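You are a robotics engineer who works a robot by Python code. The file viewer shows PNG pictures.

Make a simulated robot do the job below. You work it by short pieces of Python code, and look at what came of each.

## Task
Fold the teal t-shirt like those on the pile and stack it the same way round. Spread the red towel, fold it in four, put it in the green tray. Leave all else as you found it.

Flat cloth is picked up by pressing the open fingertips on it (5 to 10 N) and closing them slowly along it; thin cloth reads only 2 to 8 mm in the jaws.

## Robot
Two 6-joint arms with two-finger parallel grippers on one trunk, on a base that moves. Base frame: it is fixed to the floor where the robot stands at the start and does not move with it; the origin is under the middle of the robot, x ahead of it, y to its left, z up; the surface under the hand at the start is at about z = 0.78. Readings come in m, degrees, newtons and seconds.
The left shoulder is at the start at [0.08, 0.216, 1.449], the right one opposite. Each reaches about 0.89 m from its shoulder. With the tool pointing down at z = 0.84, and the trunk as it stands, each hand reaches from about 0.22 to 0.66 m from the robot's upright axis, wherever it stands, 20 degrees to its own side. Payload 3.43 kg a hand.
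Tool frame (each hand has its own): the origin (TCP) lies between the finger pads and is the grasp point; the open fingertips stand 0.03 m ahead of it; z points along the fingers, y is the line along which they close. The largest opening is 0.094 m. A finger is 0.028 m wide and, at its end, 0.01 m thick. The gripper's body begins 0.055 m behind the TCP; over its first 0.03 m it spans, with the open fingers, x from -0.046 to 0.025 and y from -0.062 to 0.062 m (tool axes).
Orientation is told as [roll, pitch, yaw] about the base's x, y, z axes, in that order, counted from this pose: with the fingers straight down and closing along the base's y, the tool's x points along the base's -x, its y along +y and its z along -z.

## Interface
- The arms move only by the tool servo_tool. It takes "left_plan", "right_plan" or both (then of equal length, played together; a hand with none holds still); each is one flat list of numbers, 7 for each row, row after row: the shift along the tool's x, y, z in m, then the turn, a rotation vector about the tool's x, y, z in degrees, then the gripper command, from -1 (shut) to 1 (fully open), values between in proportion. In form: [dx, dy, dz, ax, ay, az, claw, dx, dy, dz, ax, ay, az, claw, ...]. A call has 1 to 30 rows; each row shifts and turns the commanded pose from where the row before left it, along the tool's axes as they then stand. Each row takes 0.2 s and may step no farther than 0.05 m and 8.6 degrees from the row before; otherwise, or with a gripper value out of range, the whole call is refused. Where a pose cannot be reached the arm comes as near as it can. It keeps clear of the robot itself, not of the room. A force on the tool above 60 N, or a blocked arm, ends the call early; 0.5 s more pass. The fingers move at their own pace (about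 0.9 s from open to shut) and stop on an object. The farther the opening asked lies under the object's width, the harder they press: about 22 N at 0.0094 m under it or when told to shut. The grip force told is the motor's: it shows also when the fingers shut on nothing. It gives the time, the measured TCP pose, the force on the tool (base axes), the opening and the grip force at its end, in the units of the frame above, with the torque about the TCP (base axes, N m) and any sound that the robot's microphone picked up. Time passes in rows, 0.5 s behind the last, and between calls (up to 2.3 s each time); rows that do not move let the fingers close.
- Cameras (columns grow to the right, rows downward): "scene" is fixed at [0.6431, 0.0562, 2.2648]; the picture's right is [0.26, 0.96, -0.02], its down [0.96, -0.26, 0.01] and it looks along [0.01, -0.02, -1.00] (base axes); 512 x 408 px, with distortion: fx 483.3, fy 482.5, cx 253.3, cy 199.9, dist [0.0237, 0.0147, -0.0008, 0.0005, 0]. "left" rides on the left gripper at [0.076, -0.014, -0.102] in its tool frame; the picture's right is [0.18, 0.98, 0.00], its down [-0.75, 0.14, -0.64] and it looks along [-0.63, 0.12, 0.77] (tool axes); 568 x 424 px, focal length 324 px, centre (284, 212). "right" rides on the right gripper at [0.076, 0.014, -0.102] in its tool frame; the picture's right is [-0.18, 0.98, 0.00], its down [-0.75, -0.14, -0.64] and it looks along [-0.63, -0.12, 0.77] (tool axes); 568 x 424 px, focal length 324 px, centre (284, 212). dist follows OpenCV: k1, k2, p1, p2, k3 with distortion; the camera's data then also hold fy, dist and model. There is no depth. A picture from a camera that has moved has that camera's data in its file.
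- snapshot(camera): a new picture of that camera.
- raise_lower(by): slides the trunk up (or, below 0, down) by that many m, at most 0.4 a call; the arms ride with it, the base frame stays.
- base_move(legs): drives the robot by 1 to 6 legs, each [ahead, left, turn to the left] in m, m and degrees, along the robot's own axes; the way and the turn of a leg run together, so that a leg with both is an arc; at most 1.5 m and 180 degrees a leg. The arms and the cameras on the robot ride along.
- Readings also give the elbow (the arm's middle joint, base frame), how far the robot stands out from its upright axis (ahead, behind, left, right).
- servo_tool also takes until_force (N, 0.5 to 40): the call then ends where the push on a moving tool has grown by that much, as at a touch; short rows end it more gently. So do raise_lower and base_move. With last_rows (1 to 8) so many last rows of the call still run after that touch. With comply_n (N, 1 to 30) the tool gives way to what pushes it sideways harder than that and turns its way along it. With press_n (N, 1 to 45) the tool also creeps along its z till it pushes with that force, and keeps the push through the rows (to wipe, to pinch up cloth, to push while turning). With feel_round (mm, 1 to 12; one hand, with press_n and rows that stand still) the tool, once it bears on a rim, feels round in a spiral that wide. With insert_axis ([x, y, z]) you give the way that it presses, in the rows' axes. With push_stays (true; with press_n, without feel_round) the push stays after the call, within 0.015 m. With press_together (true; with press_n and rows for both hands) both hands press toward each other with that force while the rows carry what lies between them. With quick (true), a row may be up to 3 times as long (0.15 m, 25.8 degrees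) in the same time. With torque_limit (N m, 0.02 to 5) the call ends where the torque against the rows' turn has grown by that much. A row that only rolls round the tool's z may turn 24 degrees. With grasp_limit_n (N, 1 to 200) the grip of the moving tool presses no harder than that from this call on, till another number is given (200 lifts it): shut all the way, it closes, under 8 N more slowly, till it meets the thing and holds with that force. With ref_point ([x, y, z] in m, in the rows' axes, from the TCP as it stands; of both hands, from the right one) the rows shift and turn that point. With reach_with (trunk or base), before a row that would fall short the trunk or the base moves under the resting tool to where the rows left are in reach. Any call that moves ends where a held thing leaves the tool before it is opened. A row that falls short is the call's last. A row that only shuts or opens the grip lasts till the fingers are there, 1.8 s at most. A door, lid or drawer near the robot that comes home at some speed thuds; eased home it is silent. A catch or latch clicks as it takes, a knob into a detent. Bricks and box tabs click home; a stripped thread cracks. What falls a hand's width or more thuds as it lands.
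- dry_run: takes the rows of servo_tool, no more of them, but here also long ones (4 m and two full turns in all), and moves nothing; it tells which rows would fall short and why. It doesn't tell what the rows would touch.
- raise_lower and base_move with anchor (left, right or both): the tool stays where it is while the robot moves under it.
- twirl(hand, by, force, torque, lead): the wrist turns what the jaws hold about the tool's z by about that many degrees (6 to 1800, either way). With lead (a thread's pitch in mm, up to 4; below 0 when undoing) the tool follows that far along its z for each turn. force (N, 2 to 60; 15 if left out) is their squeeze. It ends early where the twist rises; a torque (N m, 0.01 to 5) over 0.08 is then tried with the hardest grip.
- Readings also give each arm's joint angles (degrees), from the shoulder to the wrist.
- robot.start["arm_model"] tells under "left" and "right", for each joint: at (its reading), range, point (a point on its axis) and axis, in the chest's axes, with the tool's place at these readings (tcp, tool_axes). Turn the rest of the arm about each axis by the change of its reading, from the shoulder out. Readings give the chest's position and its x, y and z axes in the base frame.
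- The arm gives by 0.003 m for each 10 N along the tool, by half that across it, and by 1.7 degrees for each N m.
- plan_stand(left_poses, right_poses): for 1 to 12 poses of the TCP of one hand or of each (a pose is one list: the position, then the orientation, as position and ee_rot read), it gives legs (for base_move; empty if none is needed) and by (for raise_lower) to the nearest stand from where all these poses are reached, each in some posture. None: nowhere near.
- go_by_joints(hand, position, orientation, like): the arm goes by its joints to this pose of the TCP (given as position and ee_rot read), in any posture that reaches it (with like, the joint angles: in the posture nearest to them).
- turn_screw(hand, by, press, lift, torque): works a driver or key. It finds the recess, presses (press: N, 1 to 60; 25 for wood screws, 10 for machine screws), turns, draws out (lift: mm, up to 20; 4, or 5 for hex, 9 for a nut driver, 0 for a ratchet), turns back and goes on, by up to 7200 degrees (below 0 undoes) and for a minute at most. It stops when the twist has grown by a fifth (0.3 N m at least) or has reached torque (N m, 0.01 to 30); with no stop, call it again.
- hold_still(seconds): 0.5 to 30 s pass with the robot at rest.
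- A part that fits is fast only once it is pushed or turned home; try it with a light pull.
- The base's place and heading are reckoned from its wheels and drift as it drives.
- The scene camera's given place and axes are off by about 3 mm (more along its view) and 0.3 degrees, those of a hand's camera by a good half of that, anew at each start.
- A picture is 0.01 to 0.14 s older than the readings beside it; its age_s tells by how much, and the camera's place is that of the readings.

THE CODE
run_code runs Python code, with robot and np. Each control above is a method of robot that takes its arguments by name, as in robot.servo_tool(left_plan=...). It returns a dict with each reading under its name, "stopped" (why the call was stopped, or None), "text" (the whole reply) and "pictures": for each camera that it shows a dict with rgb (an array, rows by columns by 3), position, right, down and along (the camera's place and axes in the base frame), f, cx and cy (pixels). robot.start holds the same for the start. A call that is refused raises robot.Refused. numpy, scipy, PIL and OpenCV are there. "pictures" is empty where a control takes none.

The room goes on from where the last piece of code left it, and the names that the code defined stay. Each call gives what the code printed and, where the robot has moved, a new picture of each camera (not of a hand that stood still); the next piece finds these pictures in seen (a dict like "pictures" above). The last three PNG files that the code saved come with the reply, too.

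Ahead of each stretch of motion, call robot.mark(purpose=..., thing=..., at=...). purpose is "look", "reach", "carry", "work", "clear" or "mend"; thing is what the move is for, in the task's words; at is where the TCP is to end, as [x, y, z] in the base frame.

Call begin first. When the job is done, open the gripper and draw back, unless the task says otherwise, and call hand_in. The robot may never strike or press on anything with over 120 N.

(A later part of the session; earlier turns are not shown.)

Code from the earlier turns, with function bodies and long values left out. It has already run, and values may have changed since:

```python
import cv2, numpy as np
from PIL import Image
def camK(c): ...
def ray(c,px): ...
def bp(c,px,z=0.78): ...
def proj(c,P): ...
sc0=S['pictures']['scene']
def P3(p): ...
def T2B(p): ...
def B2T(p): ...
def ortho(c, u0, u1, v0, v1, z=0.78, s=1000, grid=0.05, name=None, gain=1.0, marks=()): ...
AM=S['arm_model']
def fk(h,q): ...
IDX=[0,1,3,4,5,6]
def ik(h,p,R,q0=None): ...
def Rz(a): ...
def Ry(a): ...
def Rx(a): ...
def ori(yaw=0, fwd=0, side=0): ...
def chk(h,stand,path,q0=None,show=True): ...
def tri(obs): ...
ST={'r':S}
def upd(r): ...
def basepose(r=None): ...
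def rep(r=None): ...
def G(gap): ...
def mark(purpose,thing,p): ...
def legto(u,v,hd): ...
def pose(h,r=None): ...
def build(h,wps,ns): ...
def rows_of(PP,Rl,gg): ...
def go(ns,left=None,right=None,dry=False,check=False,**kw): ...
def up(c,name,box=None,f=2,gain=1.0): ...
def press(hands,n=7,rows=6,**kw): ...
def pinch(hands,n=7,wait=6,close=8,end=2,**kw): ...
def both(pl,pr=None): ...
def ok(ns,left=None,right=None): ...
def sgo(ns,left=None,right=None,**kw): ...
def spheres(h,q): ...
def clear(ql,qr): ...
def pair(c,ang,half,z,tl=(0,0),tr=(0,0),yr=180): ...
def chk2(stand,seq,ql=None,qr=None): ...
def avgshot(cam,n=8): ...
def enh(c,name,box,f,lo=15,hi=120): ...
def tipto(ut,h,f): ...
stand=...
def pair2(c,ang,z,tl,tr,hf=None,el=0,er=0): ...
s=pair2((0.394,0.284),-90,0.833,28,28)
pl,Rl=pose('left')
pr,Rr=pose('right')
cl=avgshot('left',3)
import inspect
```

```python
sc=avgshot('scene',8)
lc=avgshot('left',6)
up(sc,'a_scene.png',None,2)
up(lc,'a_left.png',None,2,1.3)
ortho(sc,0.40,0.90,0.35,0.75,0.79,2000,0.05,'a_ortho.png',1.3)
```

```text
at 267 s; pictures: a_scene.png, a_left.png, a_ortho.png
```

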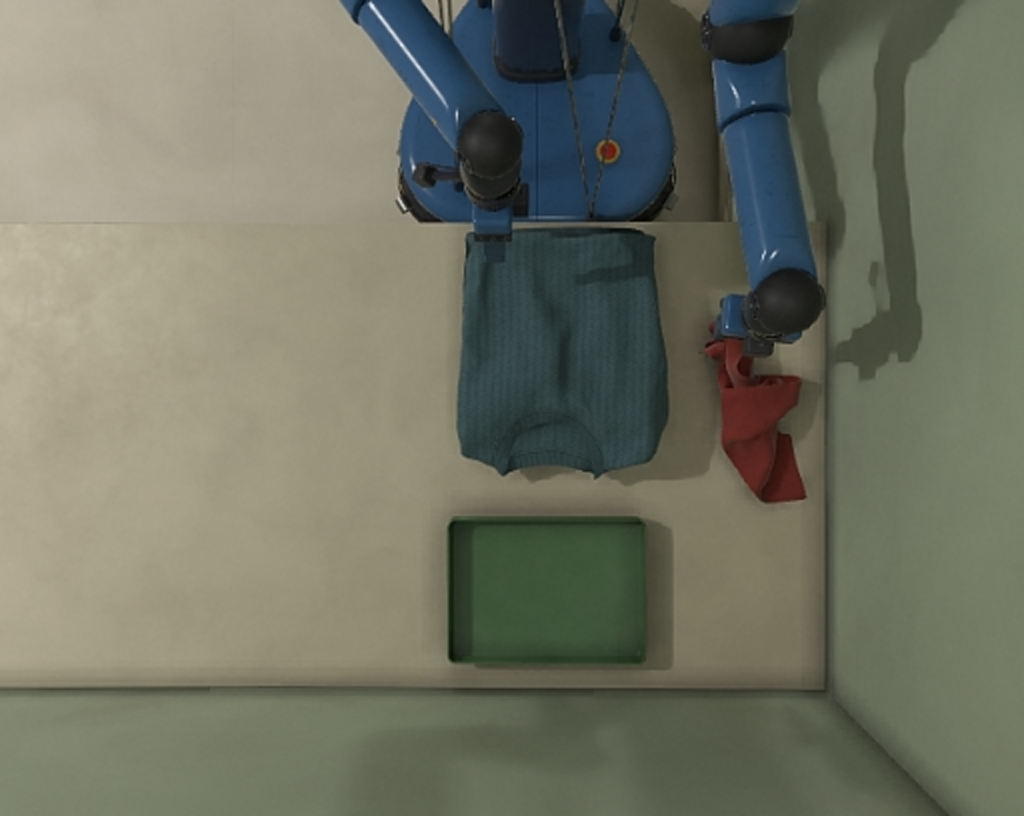

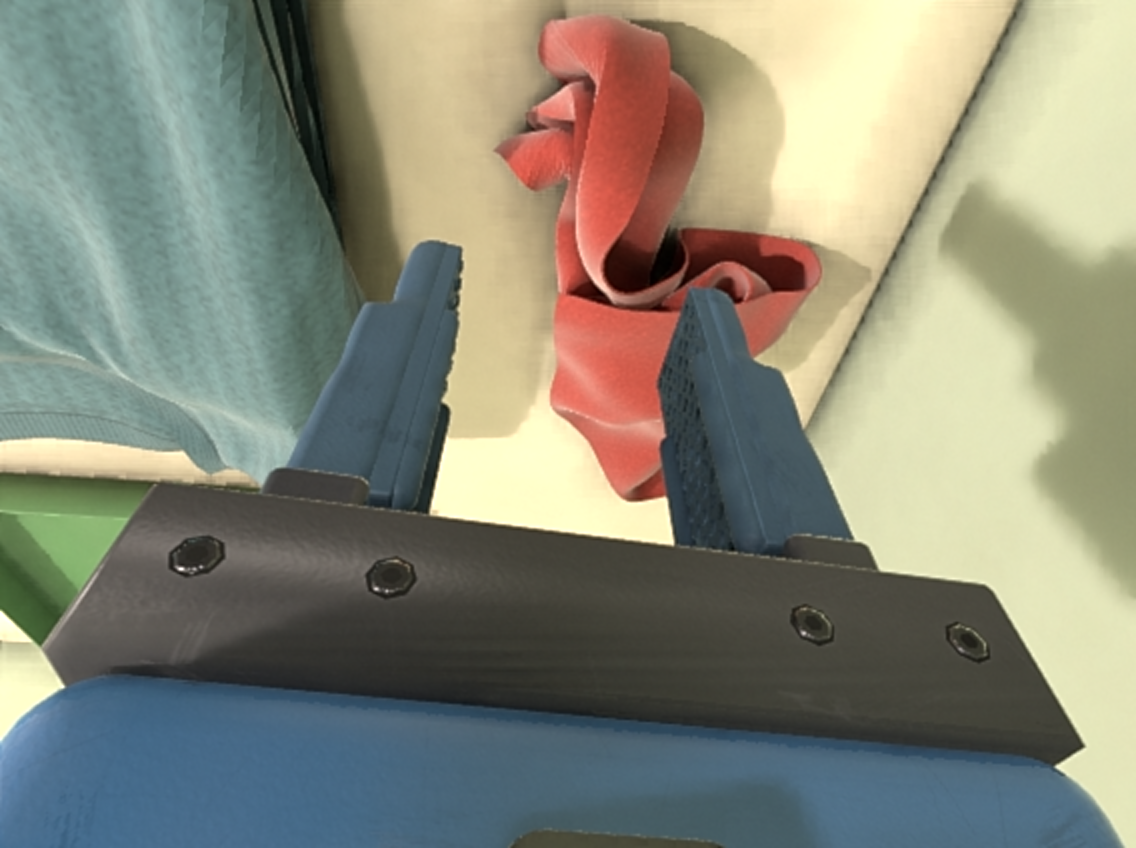

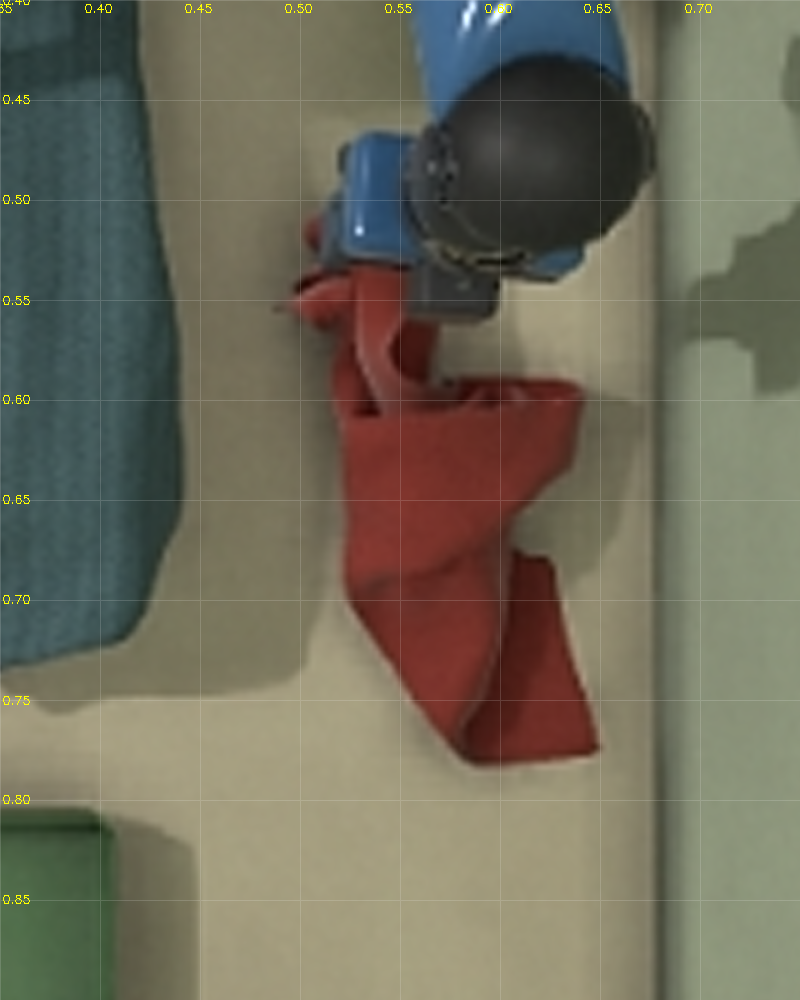

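```python
ortho(sc0,0.45,0.83,0.43,0.70,0.79,2800,0.05,'a_ortho0.png',1.6)
enh(lc,'a_left2.png',(235,0,425,190),6,20,255)
print(lc['rgb'].shape)
```

```text
(424, 568, 3)
at 267 s; pictures: a_ortho0.png, a_left2.png
```

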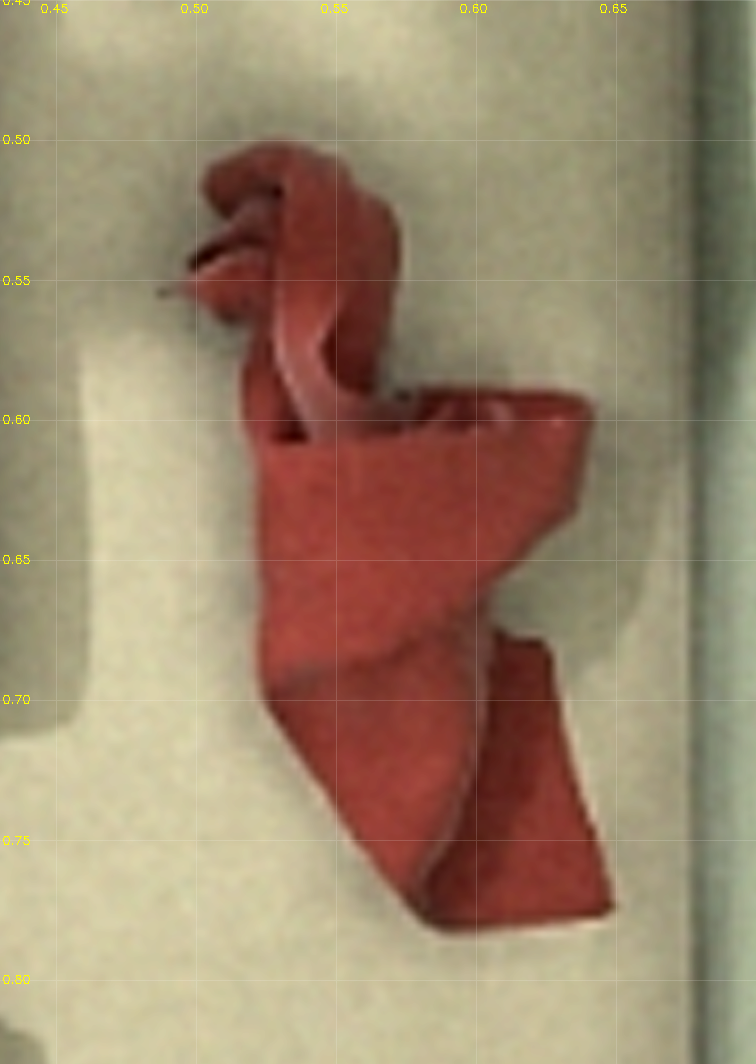

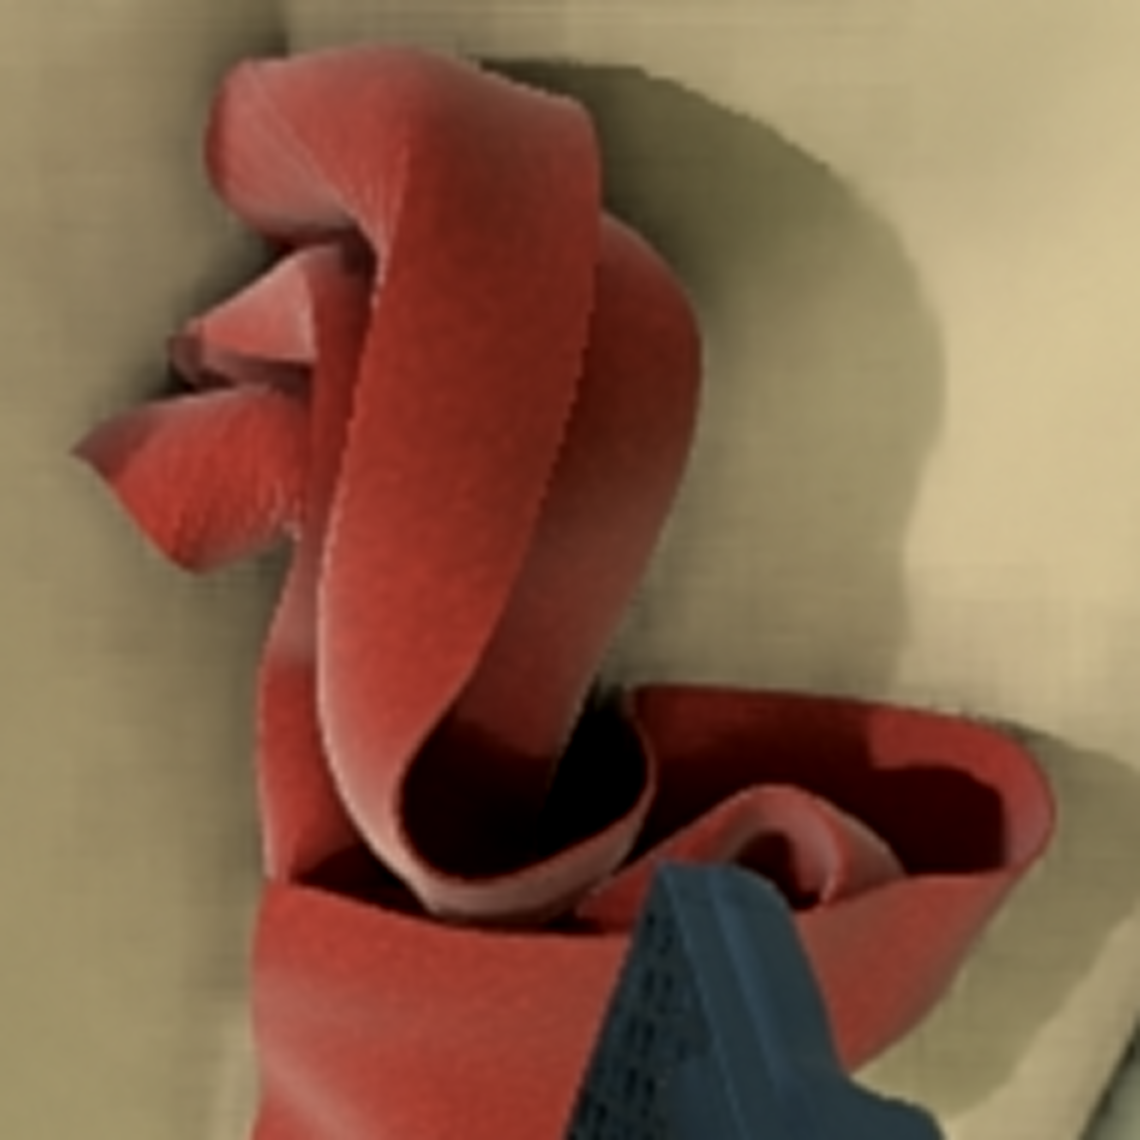

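```python
def oaz(az,tilt,roll=0):
    # fingers lean by tilt toward azimuth az (0=+u, 90=+v); closing line stays level; camera on the low side
    return Rz(az)@ori(roll,tilt)
ub,vb,hd,zc=basepose()
print(AM['left']['range'])
q0=ST['r']['left_joint angles']
tipP=np.array([0.757,0.627,0.782])
for az in (35,45,55):
  for tl in (25,30,35,40):
    R=oaz(az,tl)
    # lower edge of the fingertip touches
    tcp=tipP-0.03*R[:,2]-0.010*R[:,0]
    out=[]
    for z in (1.42,1.38,1.35,1.32,1.29,1.26):
        (q,e,a),=chk('left',(ub,vb,hd,z),[(tcp,R)],q0,False)
        if e<0.001 and a<0.5:
            sp,ra=spheres('left',q); W=(Rz(hd)@sp.T).T+[ub,vb,z]
            out.append((z,np.round(q[IDX]).astype(int).tolist(),round((W[:,1]+ra)[:-1].max(),3)))
    print(az,tl,tcp.round(3),out[:2])
# wall position from the scene picture
up(sc,'a_wall.png',(380,90,450,360),5,1.5)
```

```text
[[-107.0, 107.0], [-66.0, 124.0], [0.0, 0.0], [2.0, 147.0], [-164.0, 164.0], [-115.0, 115.0], [-172.0, 172.0]]
35 25 [0.754 0.625 0.813] [(1.35, [10, 43, 33, -12, -54, 29], np.float64(0.682)), (1.32, [10, 40, 44, -11, -62, 27], np.float64(0.682))]
35 30 [0.752 0.623 0.813] [(1.38, [10, 43, 25, -18, -42, 35], np.float64(0.677)), (1.35, [10, 38, 41, -15, -52, 31], np.float64(0.677))]
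35 35 [0.75  0.622 0.812] [(1.38, [9, 38, 33, -22, -41, 38], np.float64(0.672)), (1.35, [9, 34, 46, -19, -49, 34], np.float64(0.672))]
35 40 [0.747 0.62  0.811] [(1.38, [8, 35, 37, -27, -38, 43], np.float64(0.668)), (1.35, [8, 31, 49, -23, -46, 38], np.float64(0.668))]
45 25 [0.754 0.624 0.813] [(1.35, [9, 47, 25, -18, -53, 44], np.float64(0.674)), (1.32, [9, 43, 40, -16, -62, 40], np.float64(0.674))]
45 30 [0.753 0.623 0.813] [(1.35, [8, 41, 35, -22, -53, 46], np.float64(0.668)), (1.32, [8, 39, 46, -20, -61, 43], np.float64(0.668))]
45 35 [0.751 0.621 0.812] [(1.38, [7, 44, 21, -32, -41, 58], np.float64(0.662)), (1.35, [7, 38, 40, -27, -51, 49], np.float64(0.662))]
45 40 [0.749 0.619 0.811] [(1.38, [6, 40, 27, -38, -40, 62], np.float64(0.657)), (1.35, [6, 35, 42, -32, -49, 54], np.float64(0.657))]
55 25 [0.755 0.624 0.813] [(1.32, [8, 46, 32, -20, -63, 53], np.float64(0.666)), (1.29, [8, 44, 43, -19, -70, 50], np.float64(0.666))]
55 30 [0.753 0.622 0.813] [(1.35, [7, 48, 21, -28, -52, 62], np.float64(0.659)), (1.32, [7, 42, 38, -25, -62, 56], np.float64(0.659))]
55 35 [0.752 0.62  0.812] [(1.35, [5, 44, 28, -33, -52, 65], np.float64(0.652)), (1.32, [5, 40, 42, -30, -60, 59], np.float64(0.652))]
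55 40 [0.75  0.617 0.811] [(1.35, [4, 41, 31, -39, -51, 70], np.float64(0.646)), (1.32, [4, 37, 44, -36, -58, 63], np.float64(0.646))]
at 267 s; pictures: a_wall.png
```

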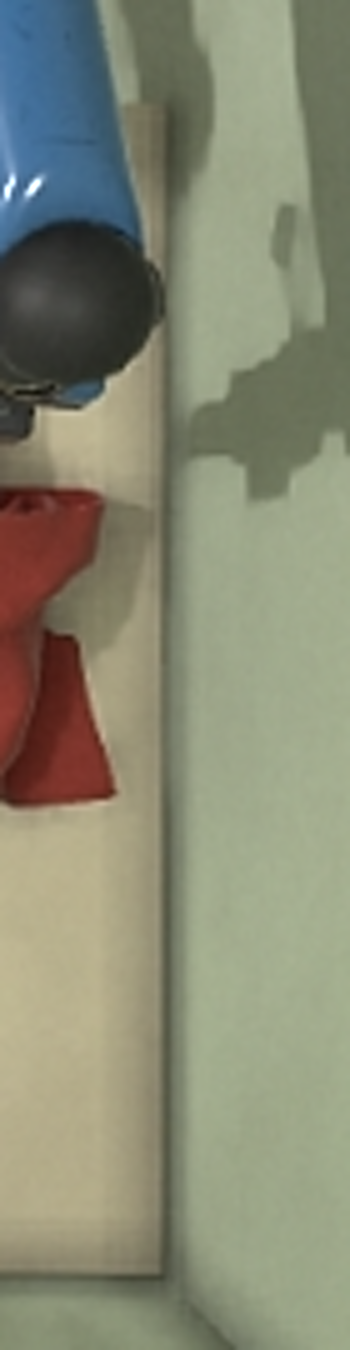

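```python
RG=oaz(50,33)
tipP=np.array([0.757,0.627,0.782])
tcpG=tipP-0.03*RG[:,2]-0.010*RG[:,0]
print(tcpG)
DZ=0.165
pre=tcpG+[-0.012,-0.014,0.05]
chk('left',(ub,vb,hd,zc),[(pre+[0,0,DZ],RG)],q0)
chk('left',(ub,vb,hd,zc-DZ),[(pre,RG),(tcpG,RG)],q0)
qr0=ST['r']['right_joint angles']
for p,R in [((0.50,0.10,1.13),ori(90,0,60)),((0.52,0.12,1.12),Rz(-20)@ori(90,0,65)),((0.50,0.12,1.12),Rz(-30)@ori(90,0,70)),((0.52,0.10,1.10),Rz(-30)@ori(90,0,70)),((0.55,0.12,1.10),Rz(-30)@ori(90,0,75))]:
    chk('right',(ub,vb,hd,zc),[(p,R)],qr0)
```

```text
[0.75188825 0.62090806 0.81260651]
left [0.74  0.607 1.028] [  5  34  58 -24 -69  48] 
left [0.74  0.607 0.863] [  5  34  58 -24 -69  48] 
left [0.752 0.621 0.813] [  7  40  38 -27 -56  54] 
right [0.5  0.1  1.13] [  17    7  104   66 -114  -78] 
right [0.52 0.12 1.12] [ 16  -1 109  65 -93 -71] 
right [0.5  0.12 1.12] [ 17 -10 115  67 -83 -71] 
right [0.52 0.1  1.1 ] [ 19  -6 108  68 -84 -75] 
right [0.55 0.12 1.1 ] [ 15  -3 102  72 -78 -77]
at 267 s; pictures: none, as the robot has not moved
```

```python
RR_=Rz(-25)@ori(90,0,62)
mark('reach','red towel',tcpG)
sgo([11],left=[(pre+[0,0,DZ],RG,0.036)],right=[((0.51,0.09,1.11),RR_,0.07)])
upd(robot.raise_lower(by=-DZ)); rep()
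lc1=avgshot('left',4); sc1=avgshot('scene',4)
up(lc1,'a_left.png',None,2,1.0)
ortho(sc1,0.40,0.90,0.35,0.75,0.79,2000,0.05,'a_ortho.png',1.3)
```

```text
t 270.4 stopped None base [0.042 0.248 0.67  1.505]
  left [0.7398 0.6071 1.0281] ypr [ 49.9 -32.8  -0.2] F [ 0.8  0.5 -1.2] gap 0.0357 gf 0.1 q [  5  33   0  60 -23 -70  48]
  right [0.51   0.0891 1.1097] ypr [ 65.2 -62.2  -0.2] F [-0.7  0.6  1.1] gap 0.0699 gf 0.1 q [ 20  -4   0 112  62 -94 -71]
  | left joints allow a turn about the tool's z of: [220.0, -120.0]
  | right joints allow a turn about the tool's z of: [240.0, -100.0]
t 273.0 stopped None base [0.042 0.248 0.67  1.34 ]
  left [0.7394 0.6069 0.8638] ypr [ 49.9 -32.8  -0.2] F [ 1.2 -1.4 -1.2] gap 0.0357 gf 0.0 q [  5  33   0  60 -23 -70  47]
  right [0.5105 0.0891 0.9454] ypr [ 65.3 -62.2  -0.3] F [0.3 0.3 1.4] gap 0.0699 gf 0.1 q [ 20  -4   0 112  62 -94 -71]
at 273 s; pictures: scene, right, left, a_left.png, a_ortho.png
```

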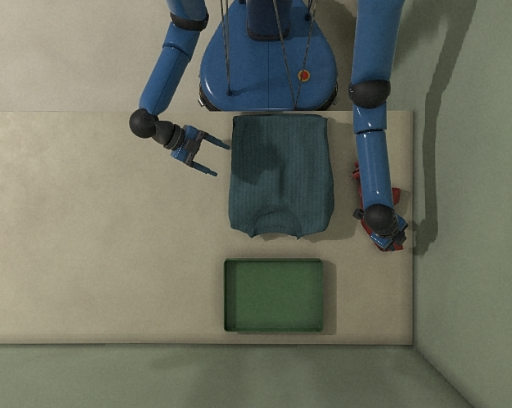

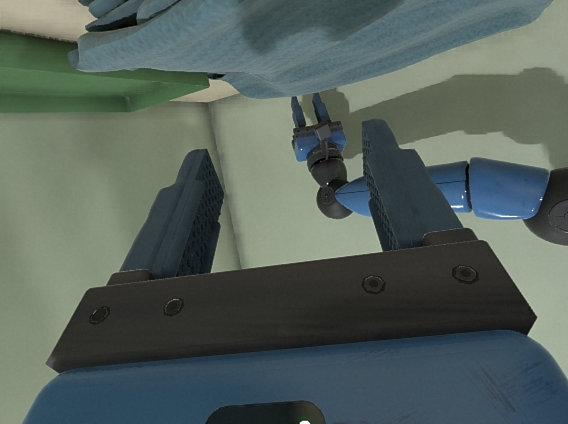

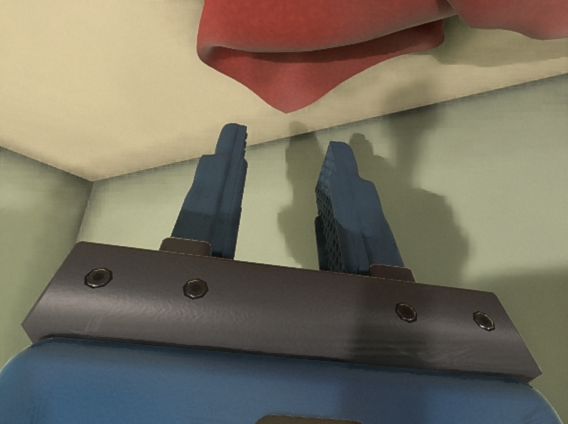

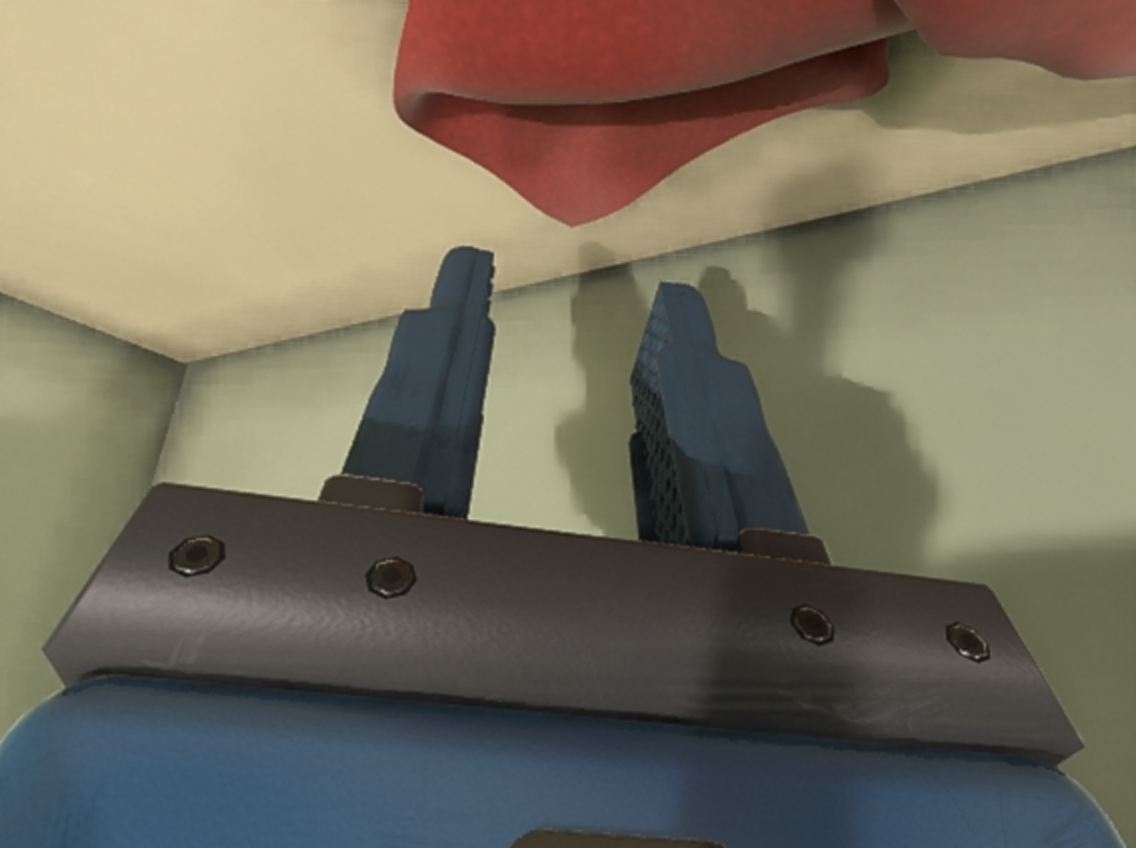

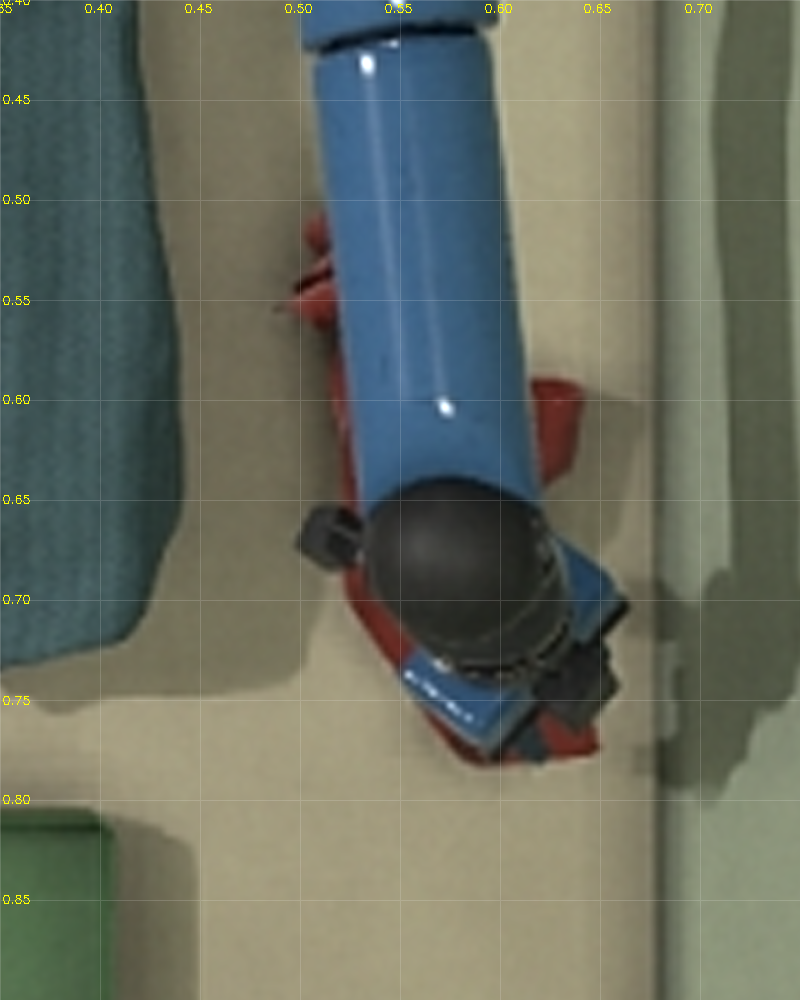

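```python
print(B2T(bp(lc1,[(286.5,113),(205,62),(245,82),(370,63),(442,44)],0.782)))
def overlay(c,name,pts,f=2,gain=1.0):
    im=np.clip(cv2.resize(c['rgb'].astype(np.float32),None,fx=f,fy=f,interpolation=cv2.INTER_CUBIC)*gain,0,255).astype(np.uint8)
    for p in pts:
        x,y=proj(c,T2B(np.array(p)))[0]; cv2.circle(im,(int((x+.5)*f),int((y+.5)*f)),4,(255,255,0),1)
    Image.fromarray(im).save(name)
def tips(tcp,R,gap):
    return [tcp+R@np.array([x,s*(gap/2+y),0.03]) for s in (-1,1) for x in (-0.01,0.01) for y in (0,0.01)]
overlay(lc1,'a_left.png',tips(tcpG,RG,0.036))
ortho(lc1,0.66,0.82,0.56,0.70,0.782,5000,0.02,'a_ortho.png',1.0,marks=tips(tcpG,RG,0.036))
```

```text
[[0.77927858 0.65732961 0.782     ]
 [0.79715745 0.59931086 0.782     ]
 [0.78646877 0.62150915 0.782     ]
 [0.71700552 0.63711542 0.782     ]
 [0.68372626 0.63940168 0.782     ]]
at 273 s; pictures: a_left.png, a_ortho.png
```

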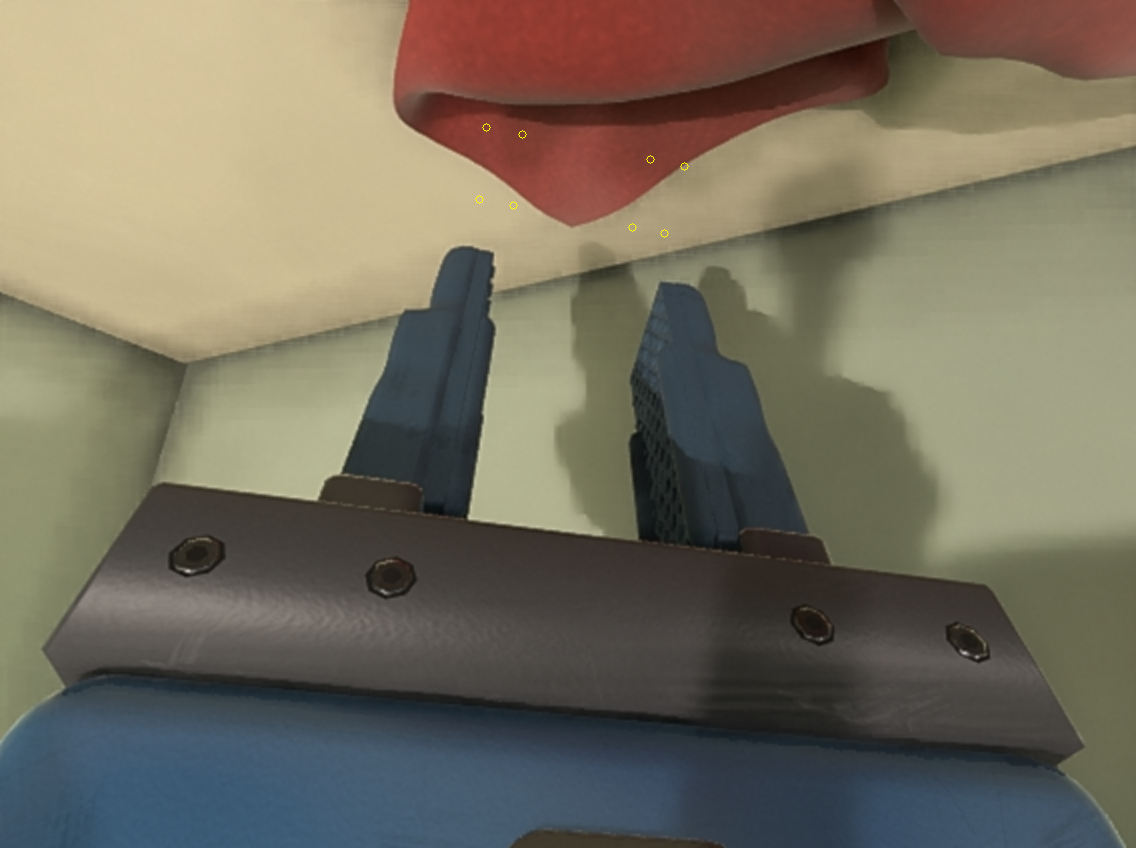

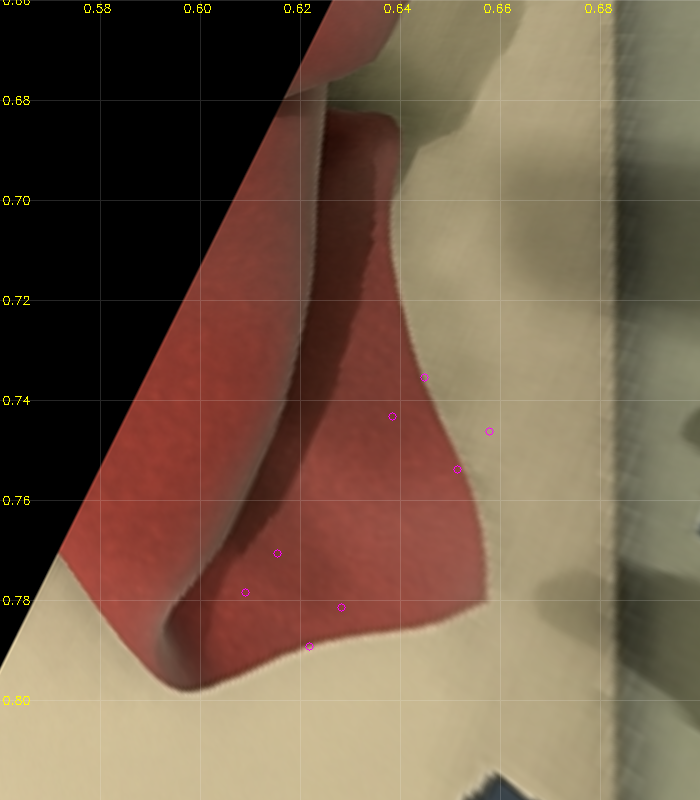

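```python
tcpG2=tcpG+[0.002,-0.001,0]
mark('reach','red towel',tcpG2)
sgo([4],left=[(tcpG2+[0,0,0.009],RG,0.036)])
ax=(RG.T@np.array([0,0,-1.0])).round(4).tolist(); print(ax)
pinch(['left'],n=7,wait=6,close=8,end=1,insert_axis=ax)
```

```text
t 274.3 stopped None base [0.042 0.248 0.67  1.34 ]
  left [0.7546 0.6201 0.8216] ypr [ 50.2 -33.2   0.2] F [ 1.  -1.7 -0.6] gap 0.0357 gf 0.0 q [  6  39   0  41 -26 -58  53]
  right [0.5104 0.0892 0.9446] ypr [ 65.2 -62.2  -0.2] F [0.3 0.4 1.5] gap 0.0699 gf 0.0 q [ 20  -4   0 112  62 -94 -72]
  | left joints allow a turn about the tool's z of: [220.0, -120.0]
[0.5446, 0.0, 0.8387]
t 283.0 stopped None base [0.042 0.248 0.67  1.34 ]
  left [0.7554 0.6195 0.8139] ypr [ 50.3 -33.7   0.1] F [0.4 0.2 7.3] gap 0.0027 gf 7.0 q [  6  40   0  37 -28 -55  55]
  right [0.5092 0.0886 0.9451] ypr [ 65.3 -62.3  -0.4] F [-0.5  0.3  1.2] gap 0.0699 gf 0.0 q [ 20  -4   0 112  62 -94 -72]
  | left joints allow a turn about the tool's z of: [220.0, -110.0]
at 283 s; pictures: scene, left
```

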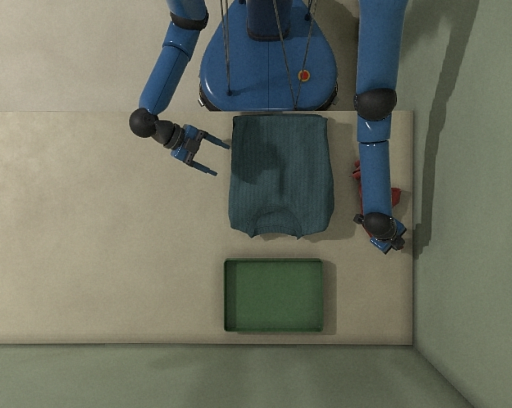

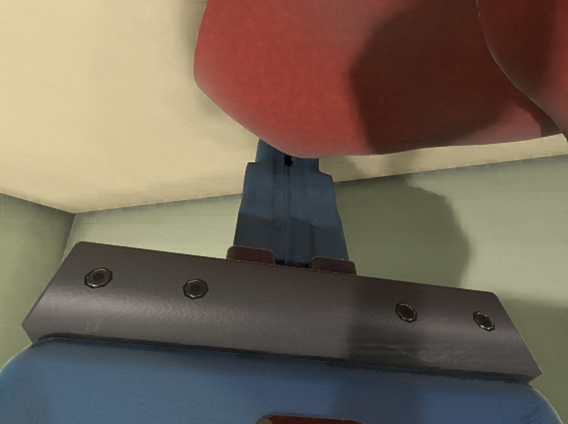

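```python
mark('carry','red towel',(0.755,0.62,0.98))
upd(robot.raise_lower(by=0.165)); rep()
```

```text
t 285.6 stopped None base [0.042 0.248 0.67  1.504]
  left [0.7545 0.6198 0.9739] ypr [ 50.2 -33.3   0.2] F [ 2.  -0.4 -1.6] gap 0.0026 gf 7.9 q [  6  40   0  37 -28 -55  55]
  right [0.5106 0.0892 1.1086] ypr [ 65.2 -62.2  -0.3] F [-2.3  0.6  2.7] gap 0.0699 gf 0.1 q [ 20  -4   0 112  62 -94 -72]
at 286 s; pictures: scene, right, left
```

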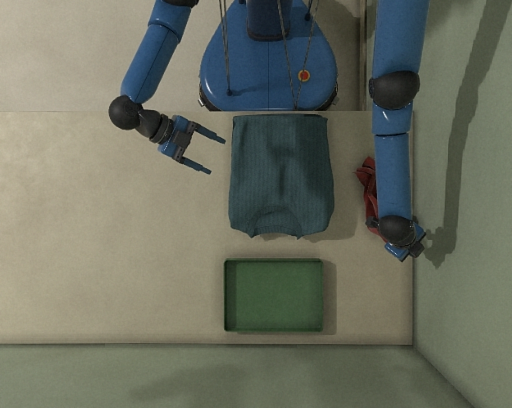

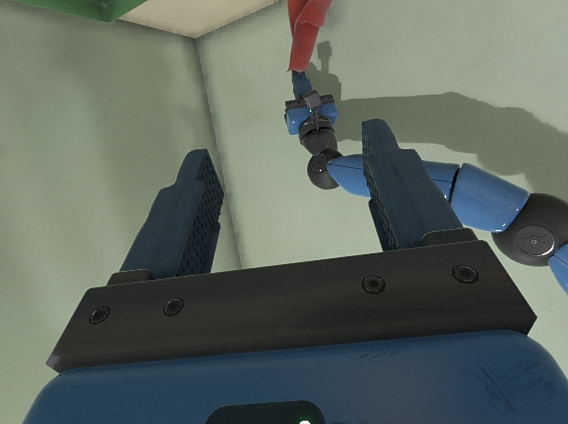

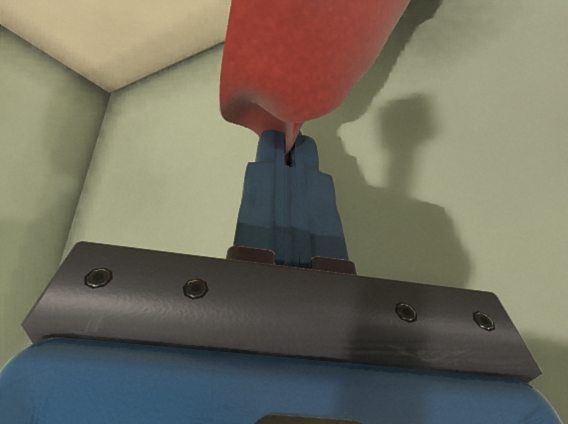

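```python
ub,vb,hd,zc=basepose(); q0=ST['r']['left_joint angles']
for p,az,tl in [((0.72,0.57,1.2),35,42),((0.70,0.55,1.35),25,50),((0.68,0.55,1.42),20,58),((0.68,0.55,1.48),20,64),((0.68,0.55,1.55),20,72),((0.62,0.55,1.48),20,66)]:
    chk('left',(ub,vb,hd,zc),[(p,oaz(az,tl))],q0)
```

```text
left [0.72 0.57 1.2 ] [  2  29  96 -21 -87  26] 
left [0.7  0.55 1.35] [   2   35  113  -17 -100   12] 
left [0.68 0.55 1.42] [   3   38  122  -14 -103    6] 
left [0.68 0.55 1.48] [   3   44  123  -15 -103    4] 
left [0.68 0.55 1.55] [   2   50  123  -17 -101    2] 
left [0.62 0.55 1.48] [   3   40  135  -16 -109    1]
at 286 s; pictures: none, as the robot has not moved
```

```python
mark('carry','red towel',(0.68,0.55,1.48))
sgo([7,5,5],left=[((0.72,0.575,1.2),oaz(35,42)),((0.695,0.555,1.35),oaz(25,50)),((0.68,0.55,1.48),oaz(20,62))])
rc=avgshot('right',4)
Image.fromarray(np.clip(cv2.resize(rc['rgb'][::-1,::-1],None,fx=2,fy=2,interpolation=cv2.INTER_CUBIC)*1.2,0,255).astype(np.uint8)).save('a_right.png')
```

```text
t 289.8 stopped None base [0.042 0.248 0.67  1.504]
  left [0.6781 0.5505 1.4806] ypr [ 20.3 -61.9  -0.3] F [ 0.3  1.2 -4.8] gap 0.0026 gf 8.0 q [   3   45    0  123  -15 -106    4]
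  right [0.5102 0.089  1.1092] ypr [ 65.2 -62.2  -0.3] F [-1.4  1.5  2.1] gap 0.0699 gf 0.0 q [ 20  -4   0 112  62 -94 -72]
  | left joints allow a turn about the tool's z of: [170.0, -160.0]
at 290 s; pictures: scene, left, a_right.png
```

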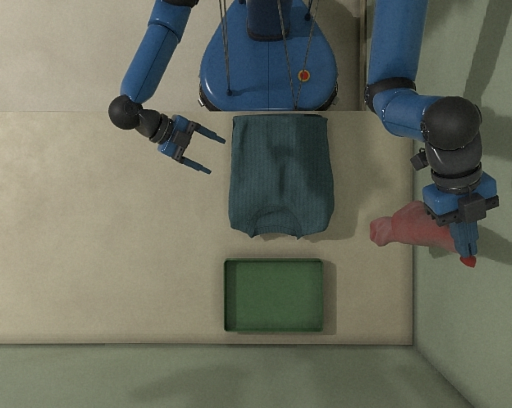

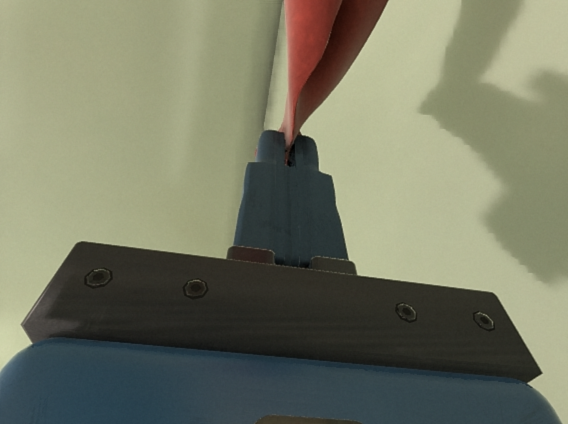

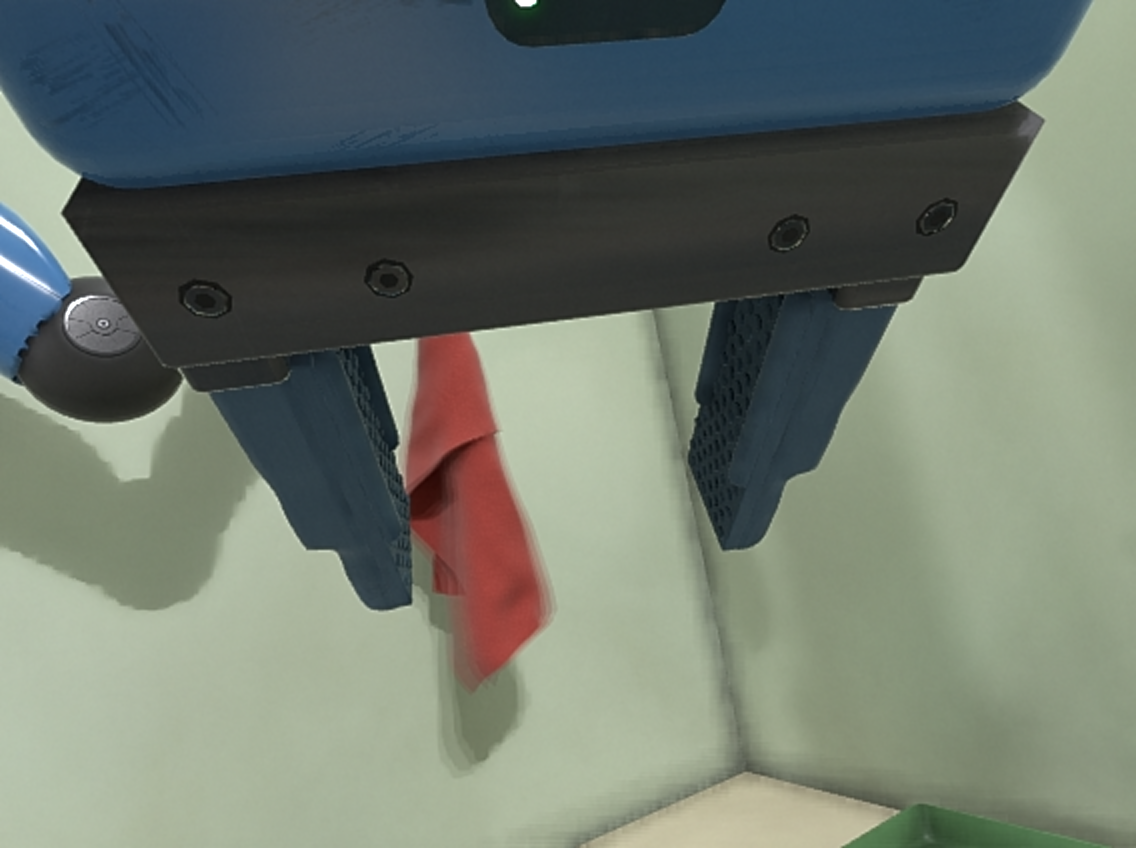

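```python
rc=avgshot('right',1); sc2=avgshot('scene',1)
def flip(c,name,box=None,f=2,gain=1.2):
    im=c['rgb'][::-1,::-1]
    if box: im=im[box[1]:box[3],box[0]:box[2]]
    Image.fromarray(np.clip(cv2.resize(im.astype(np.float32),None,fx=f,fy=f,interpolation=cv2.INTER_CUBIC)*gain,0,255).astype(np.uint8)).save(name)
def unflip(x,y,f=2,box=(0,0)):
    return (567-((x+.5)/f-.5+box[0]), 423-((y+.5)/f-.5+box[1]))
def atv(c,px,v):
    p,d=ray(c,[px]); p=B2T(p); d=B2T(d[0]); return p+d*(v-p[1])/d[1]
for x,y in [(498,432),(475,690),(435,593),(550,610),(445,335),(410,500)]:
    print((x,y),atv(rc,unflip(x,y),0.54).round(3),atv(rc,unflip(x,y),0.58).round(3))
flip(rc,'a_right.png',(180,150,300,360),5)
up(sc2,'a_scene.png',(360,180,490,280),8,1.4)
```

```text
(498, 432) [0.712 0.54  1.218] [0.731 0.58  1.227]
(475, 690) [0.655 0.54  0.992] [0.67  0.58  0.985]
(435, 593) [0.63  0.54  1.078] [0.644 0.58  1.077]
(550, 610) [0.739 0.54  1.044] [0.76  0.58  1.041]
(445, 335) [0.67  0.54  1.317] [0.687 0.58  1.333]
(410, 500) [0.618 0.54  1.16 ] [0.63  0.58  1.166]
at 293 s; pictures: a_right.png, a_scene.png
```

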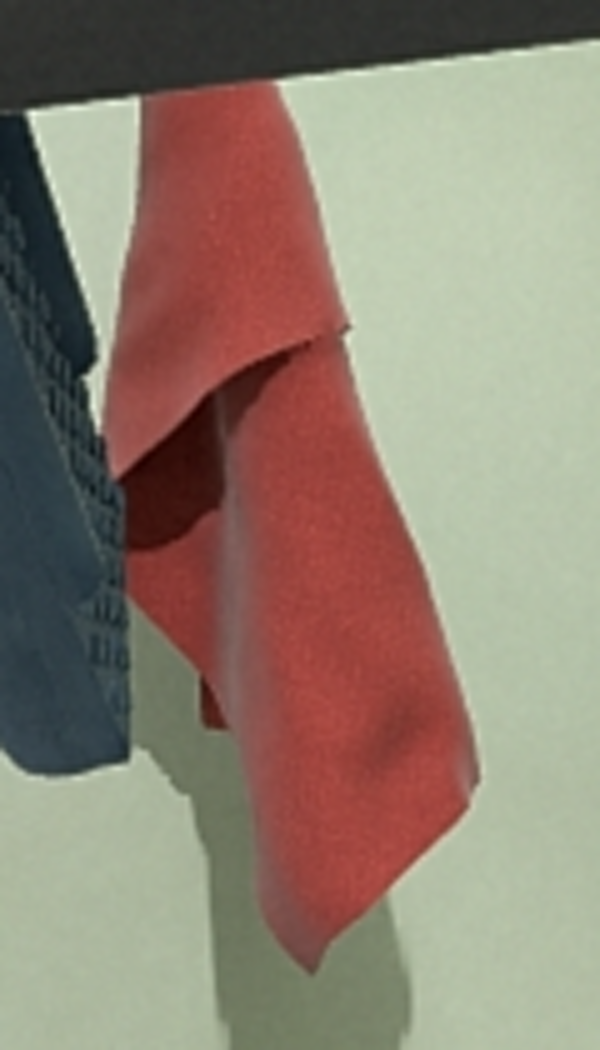

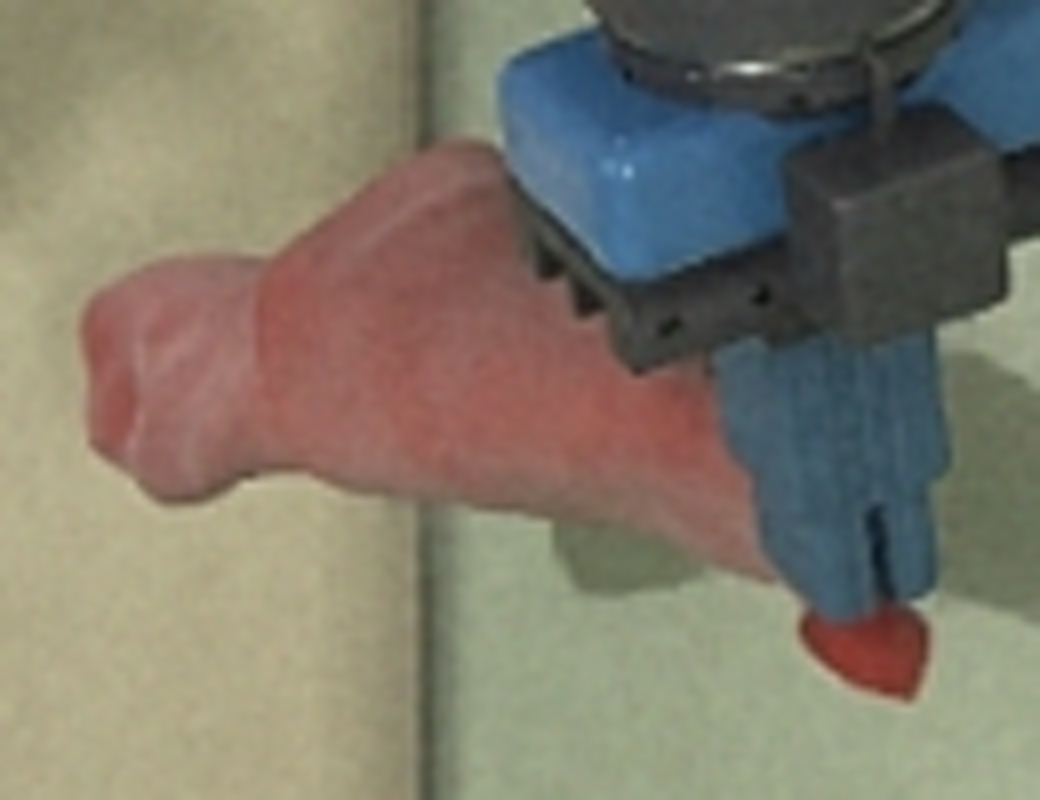

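```python
leg=legto(0.044,-0.24,0.0); print(leg)
mark('carry','red towel',(0.68,0.055,1.48))
upd(robot.base_move(legs=[leg])); rep()
rc=avgshot('right',1); sc2=avgshot('scene',1)
flip(rc,'a_right.png',(170,150,310,360),5)
print(proj(sc2,T2B(np.array([0.69,0.06,1.2]))))
x,y=proj(sc2,T2B(np.array([0.69,0.06,1.25])))[0].astype(int)
up(sc2,'a_scene.png',(x-60,y-60,x+60,y+60),8,1.4)
```

```text
[-0.0011532290260615704, -0.48791242271225976, -0.6700000000000017]
t 296.3 stopped None base [ 0.045 -0.241 -0.43   1.504]
  left [0.6832 0.0477 1.4808] ypr [ 18.9 -61.9   0. ] F [ 1.6 -0.7 -3.4] gap 0.0026 gf 7.1 q [   3   45    0  123  -15 -106    4]
  right [ 0.5061 -0.4096  1.1087] ypr [ 64.  -62.4  -0.1] F [-0.8  0.6  0. ] gap 0.0699 gf 0.0 q [ 20  -4   0 112  62 -94 -72]
[[188.26800721 231.09547764]]
at 297 s; pictures: scene, right, left, a_right.png, a_scene.png
```

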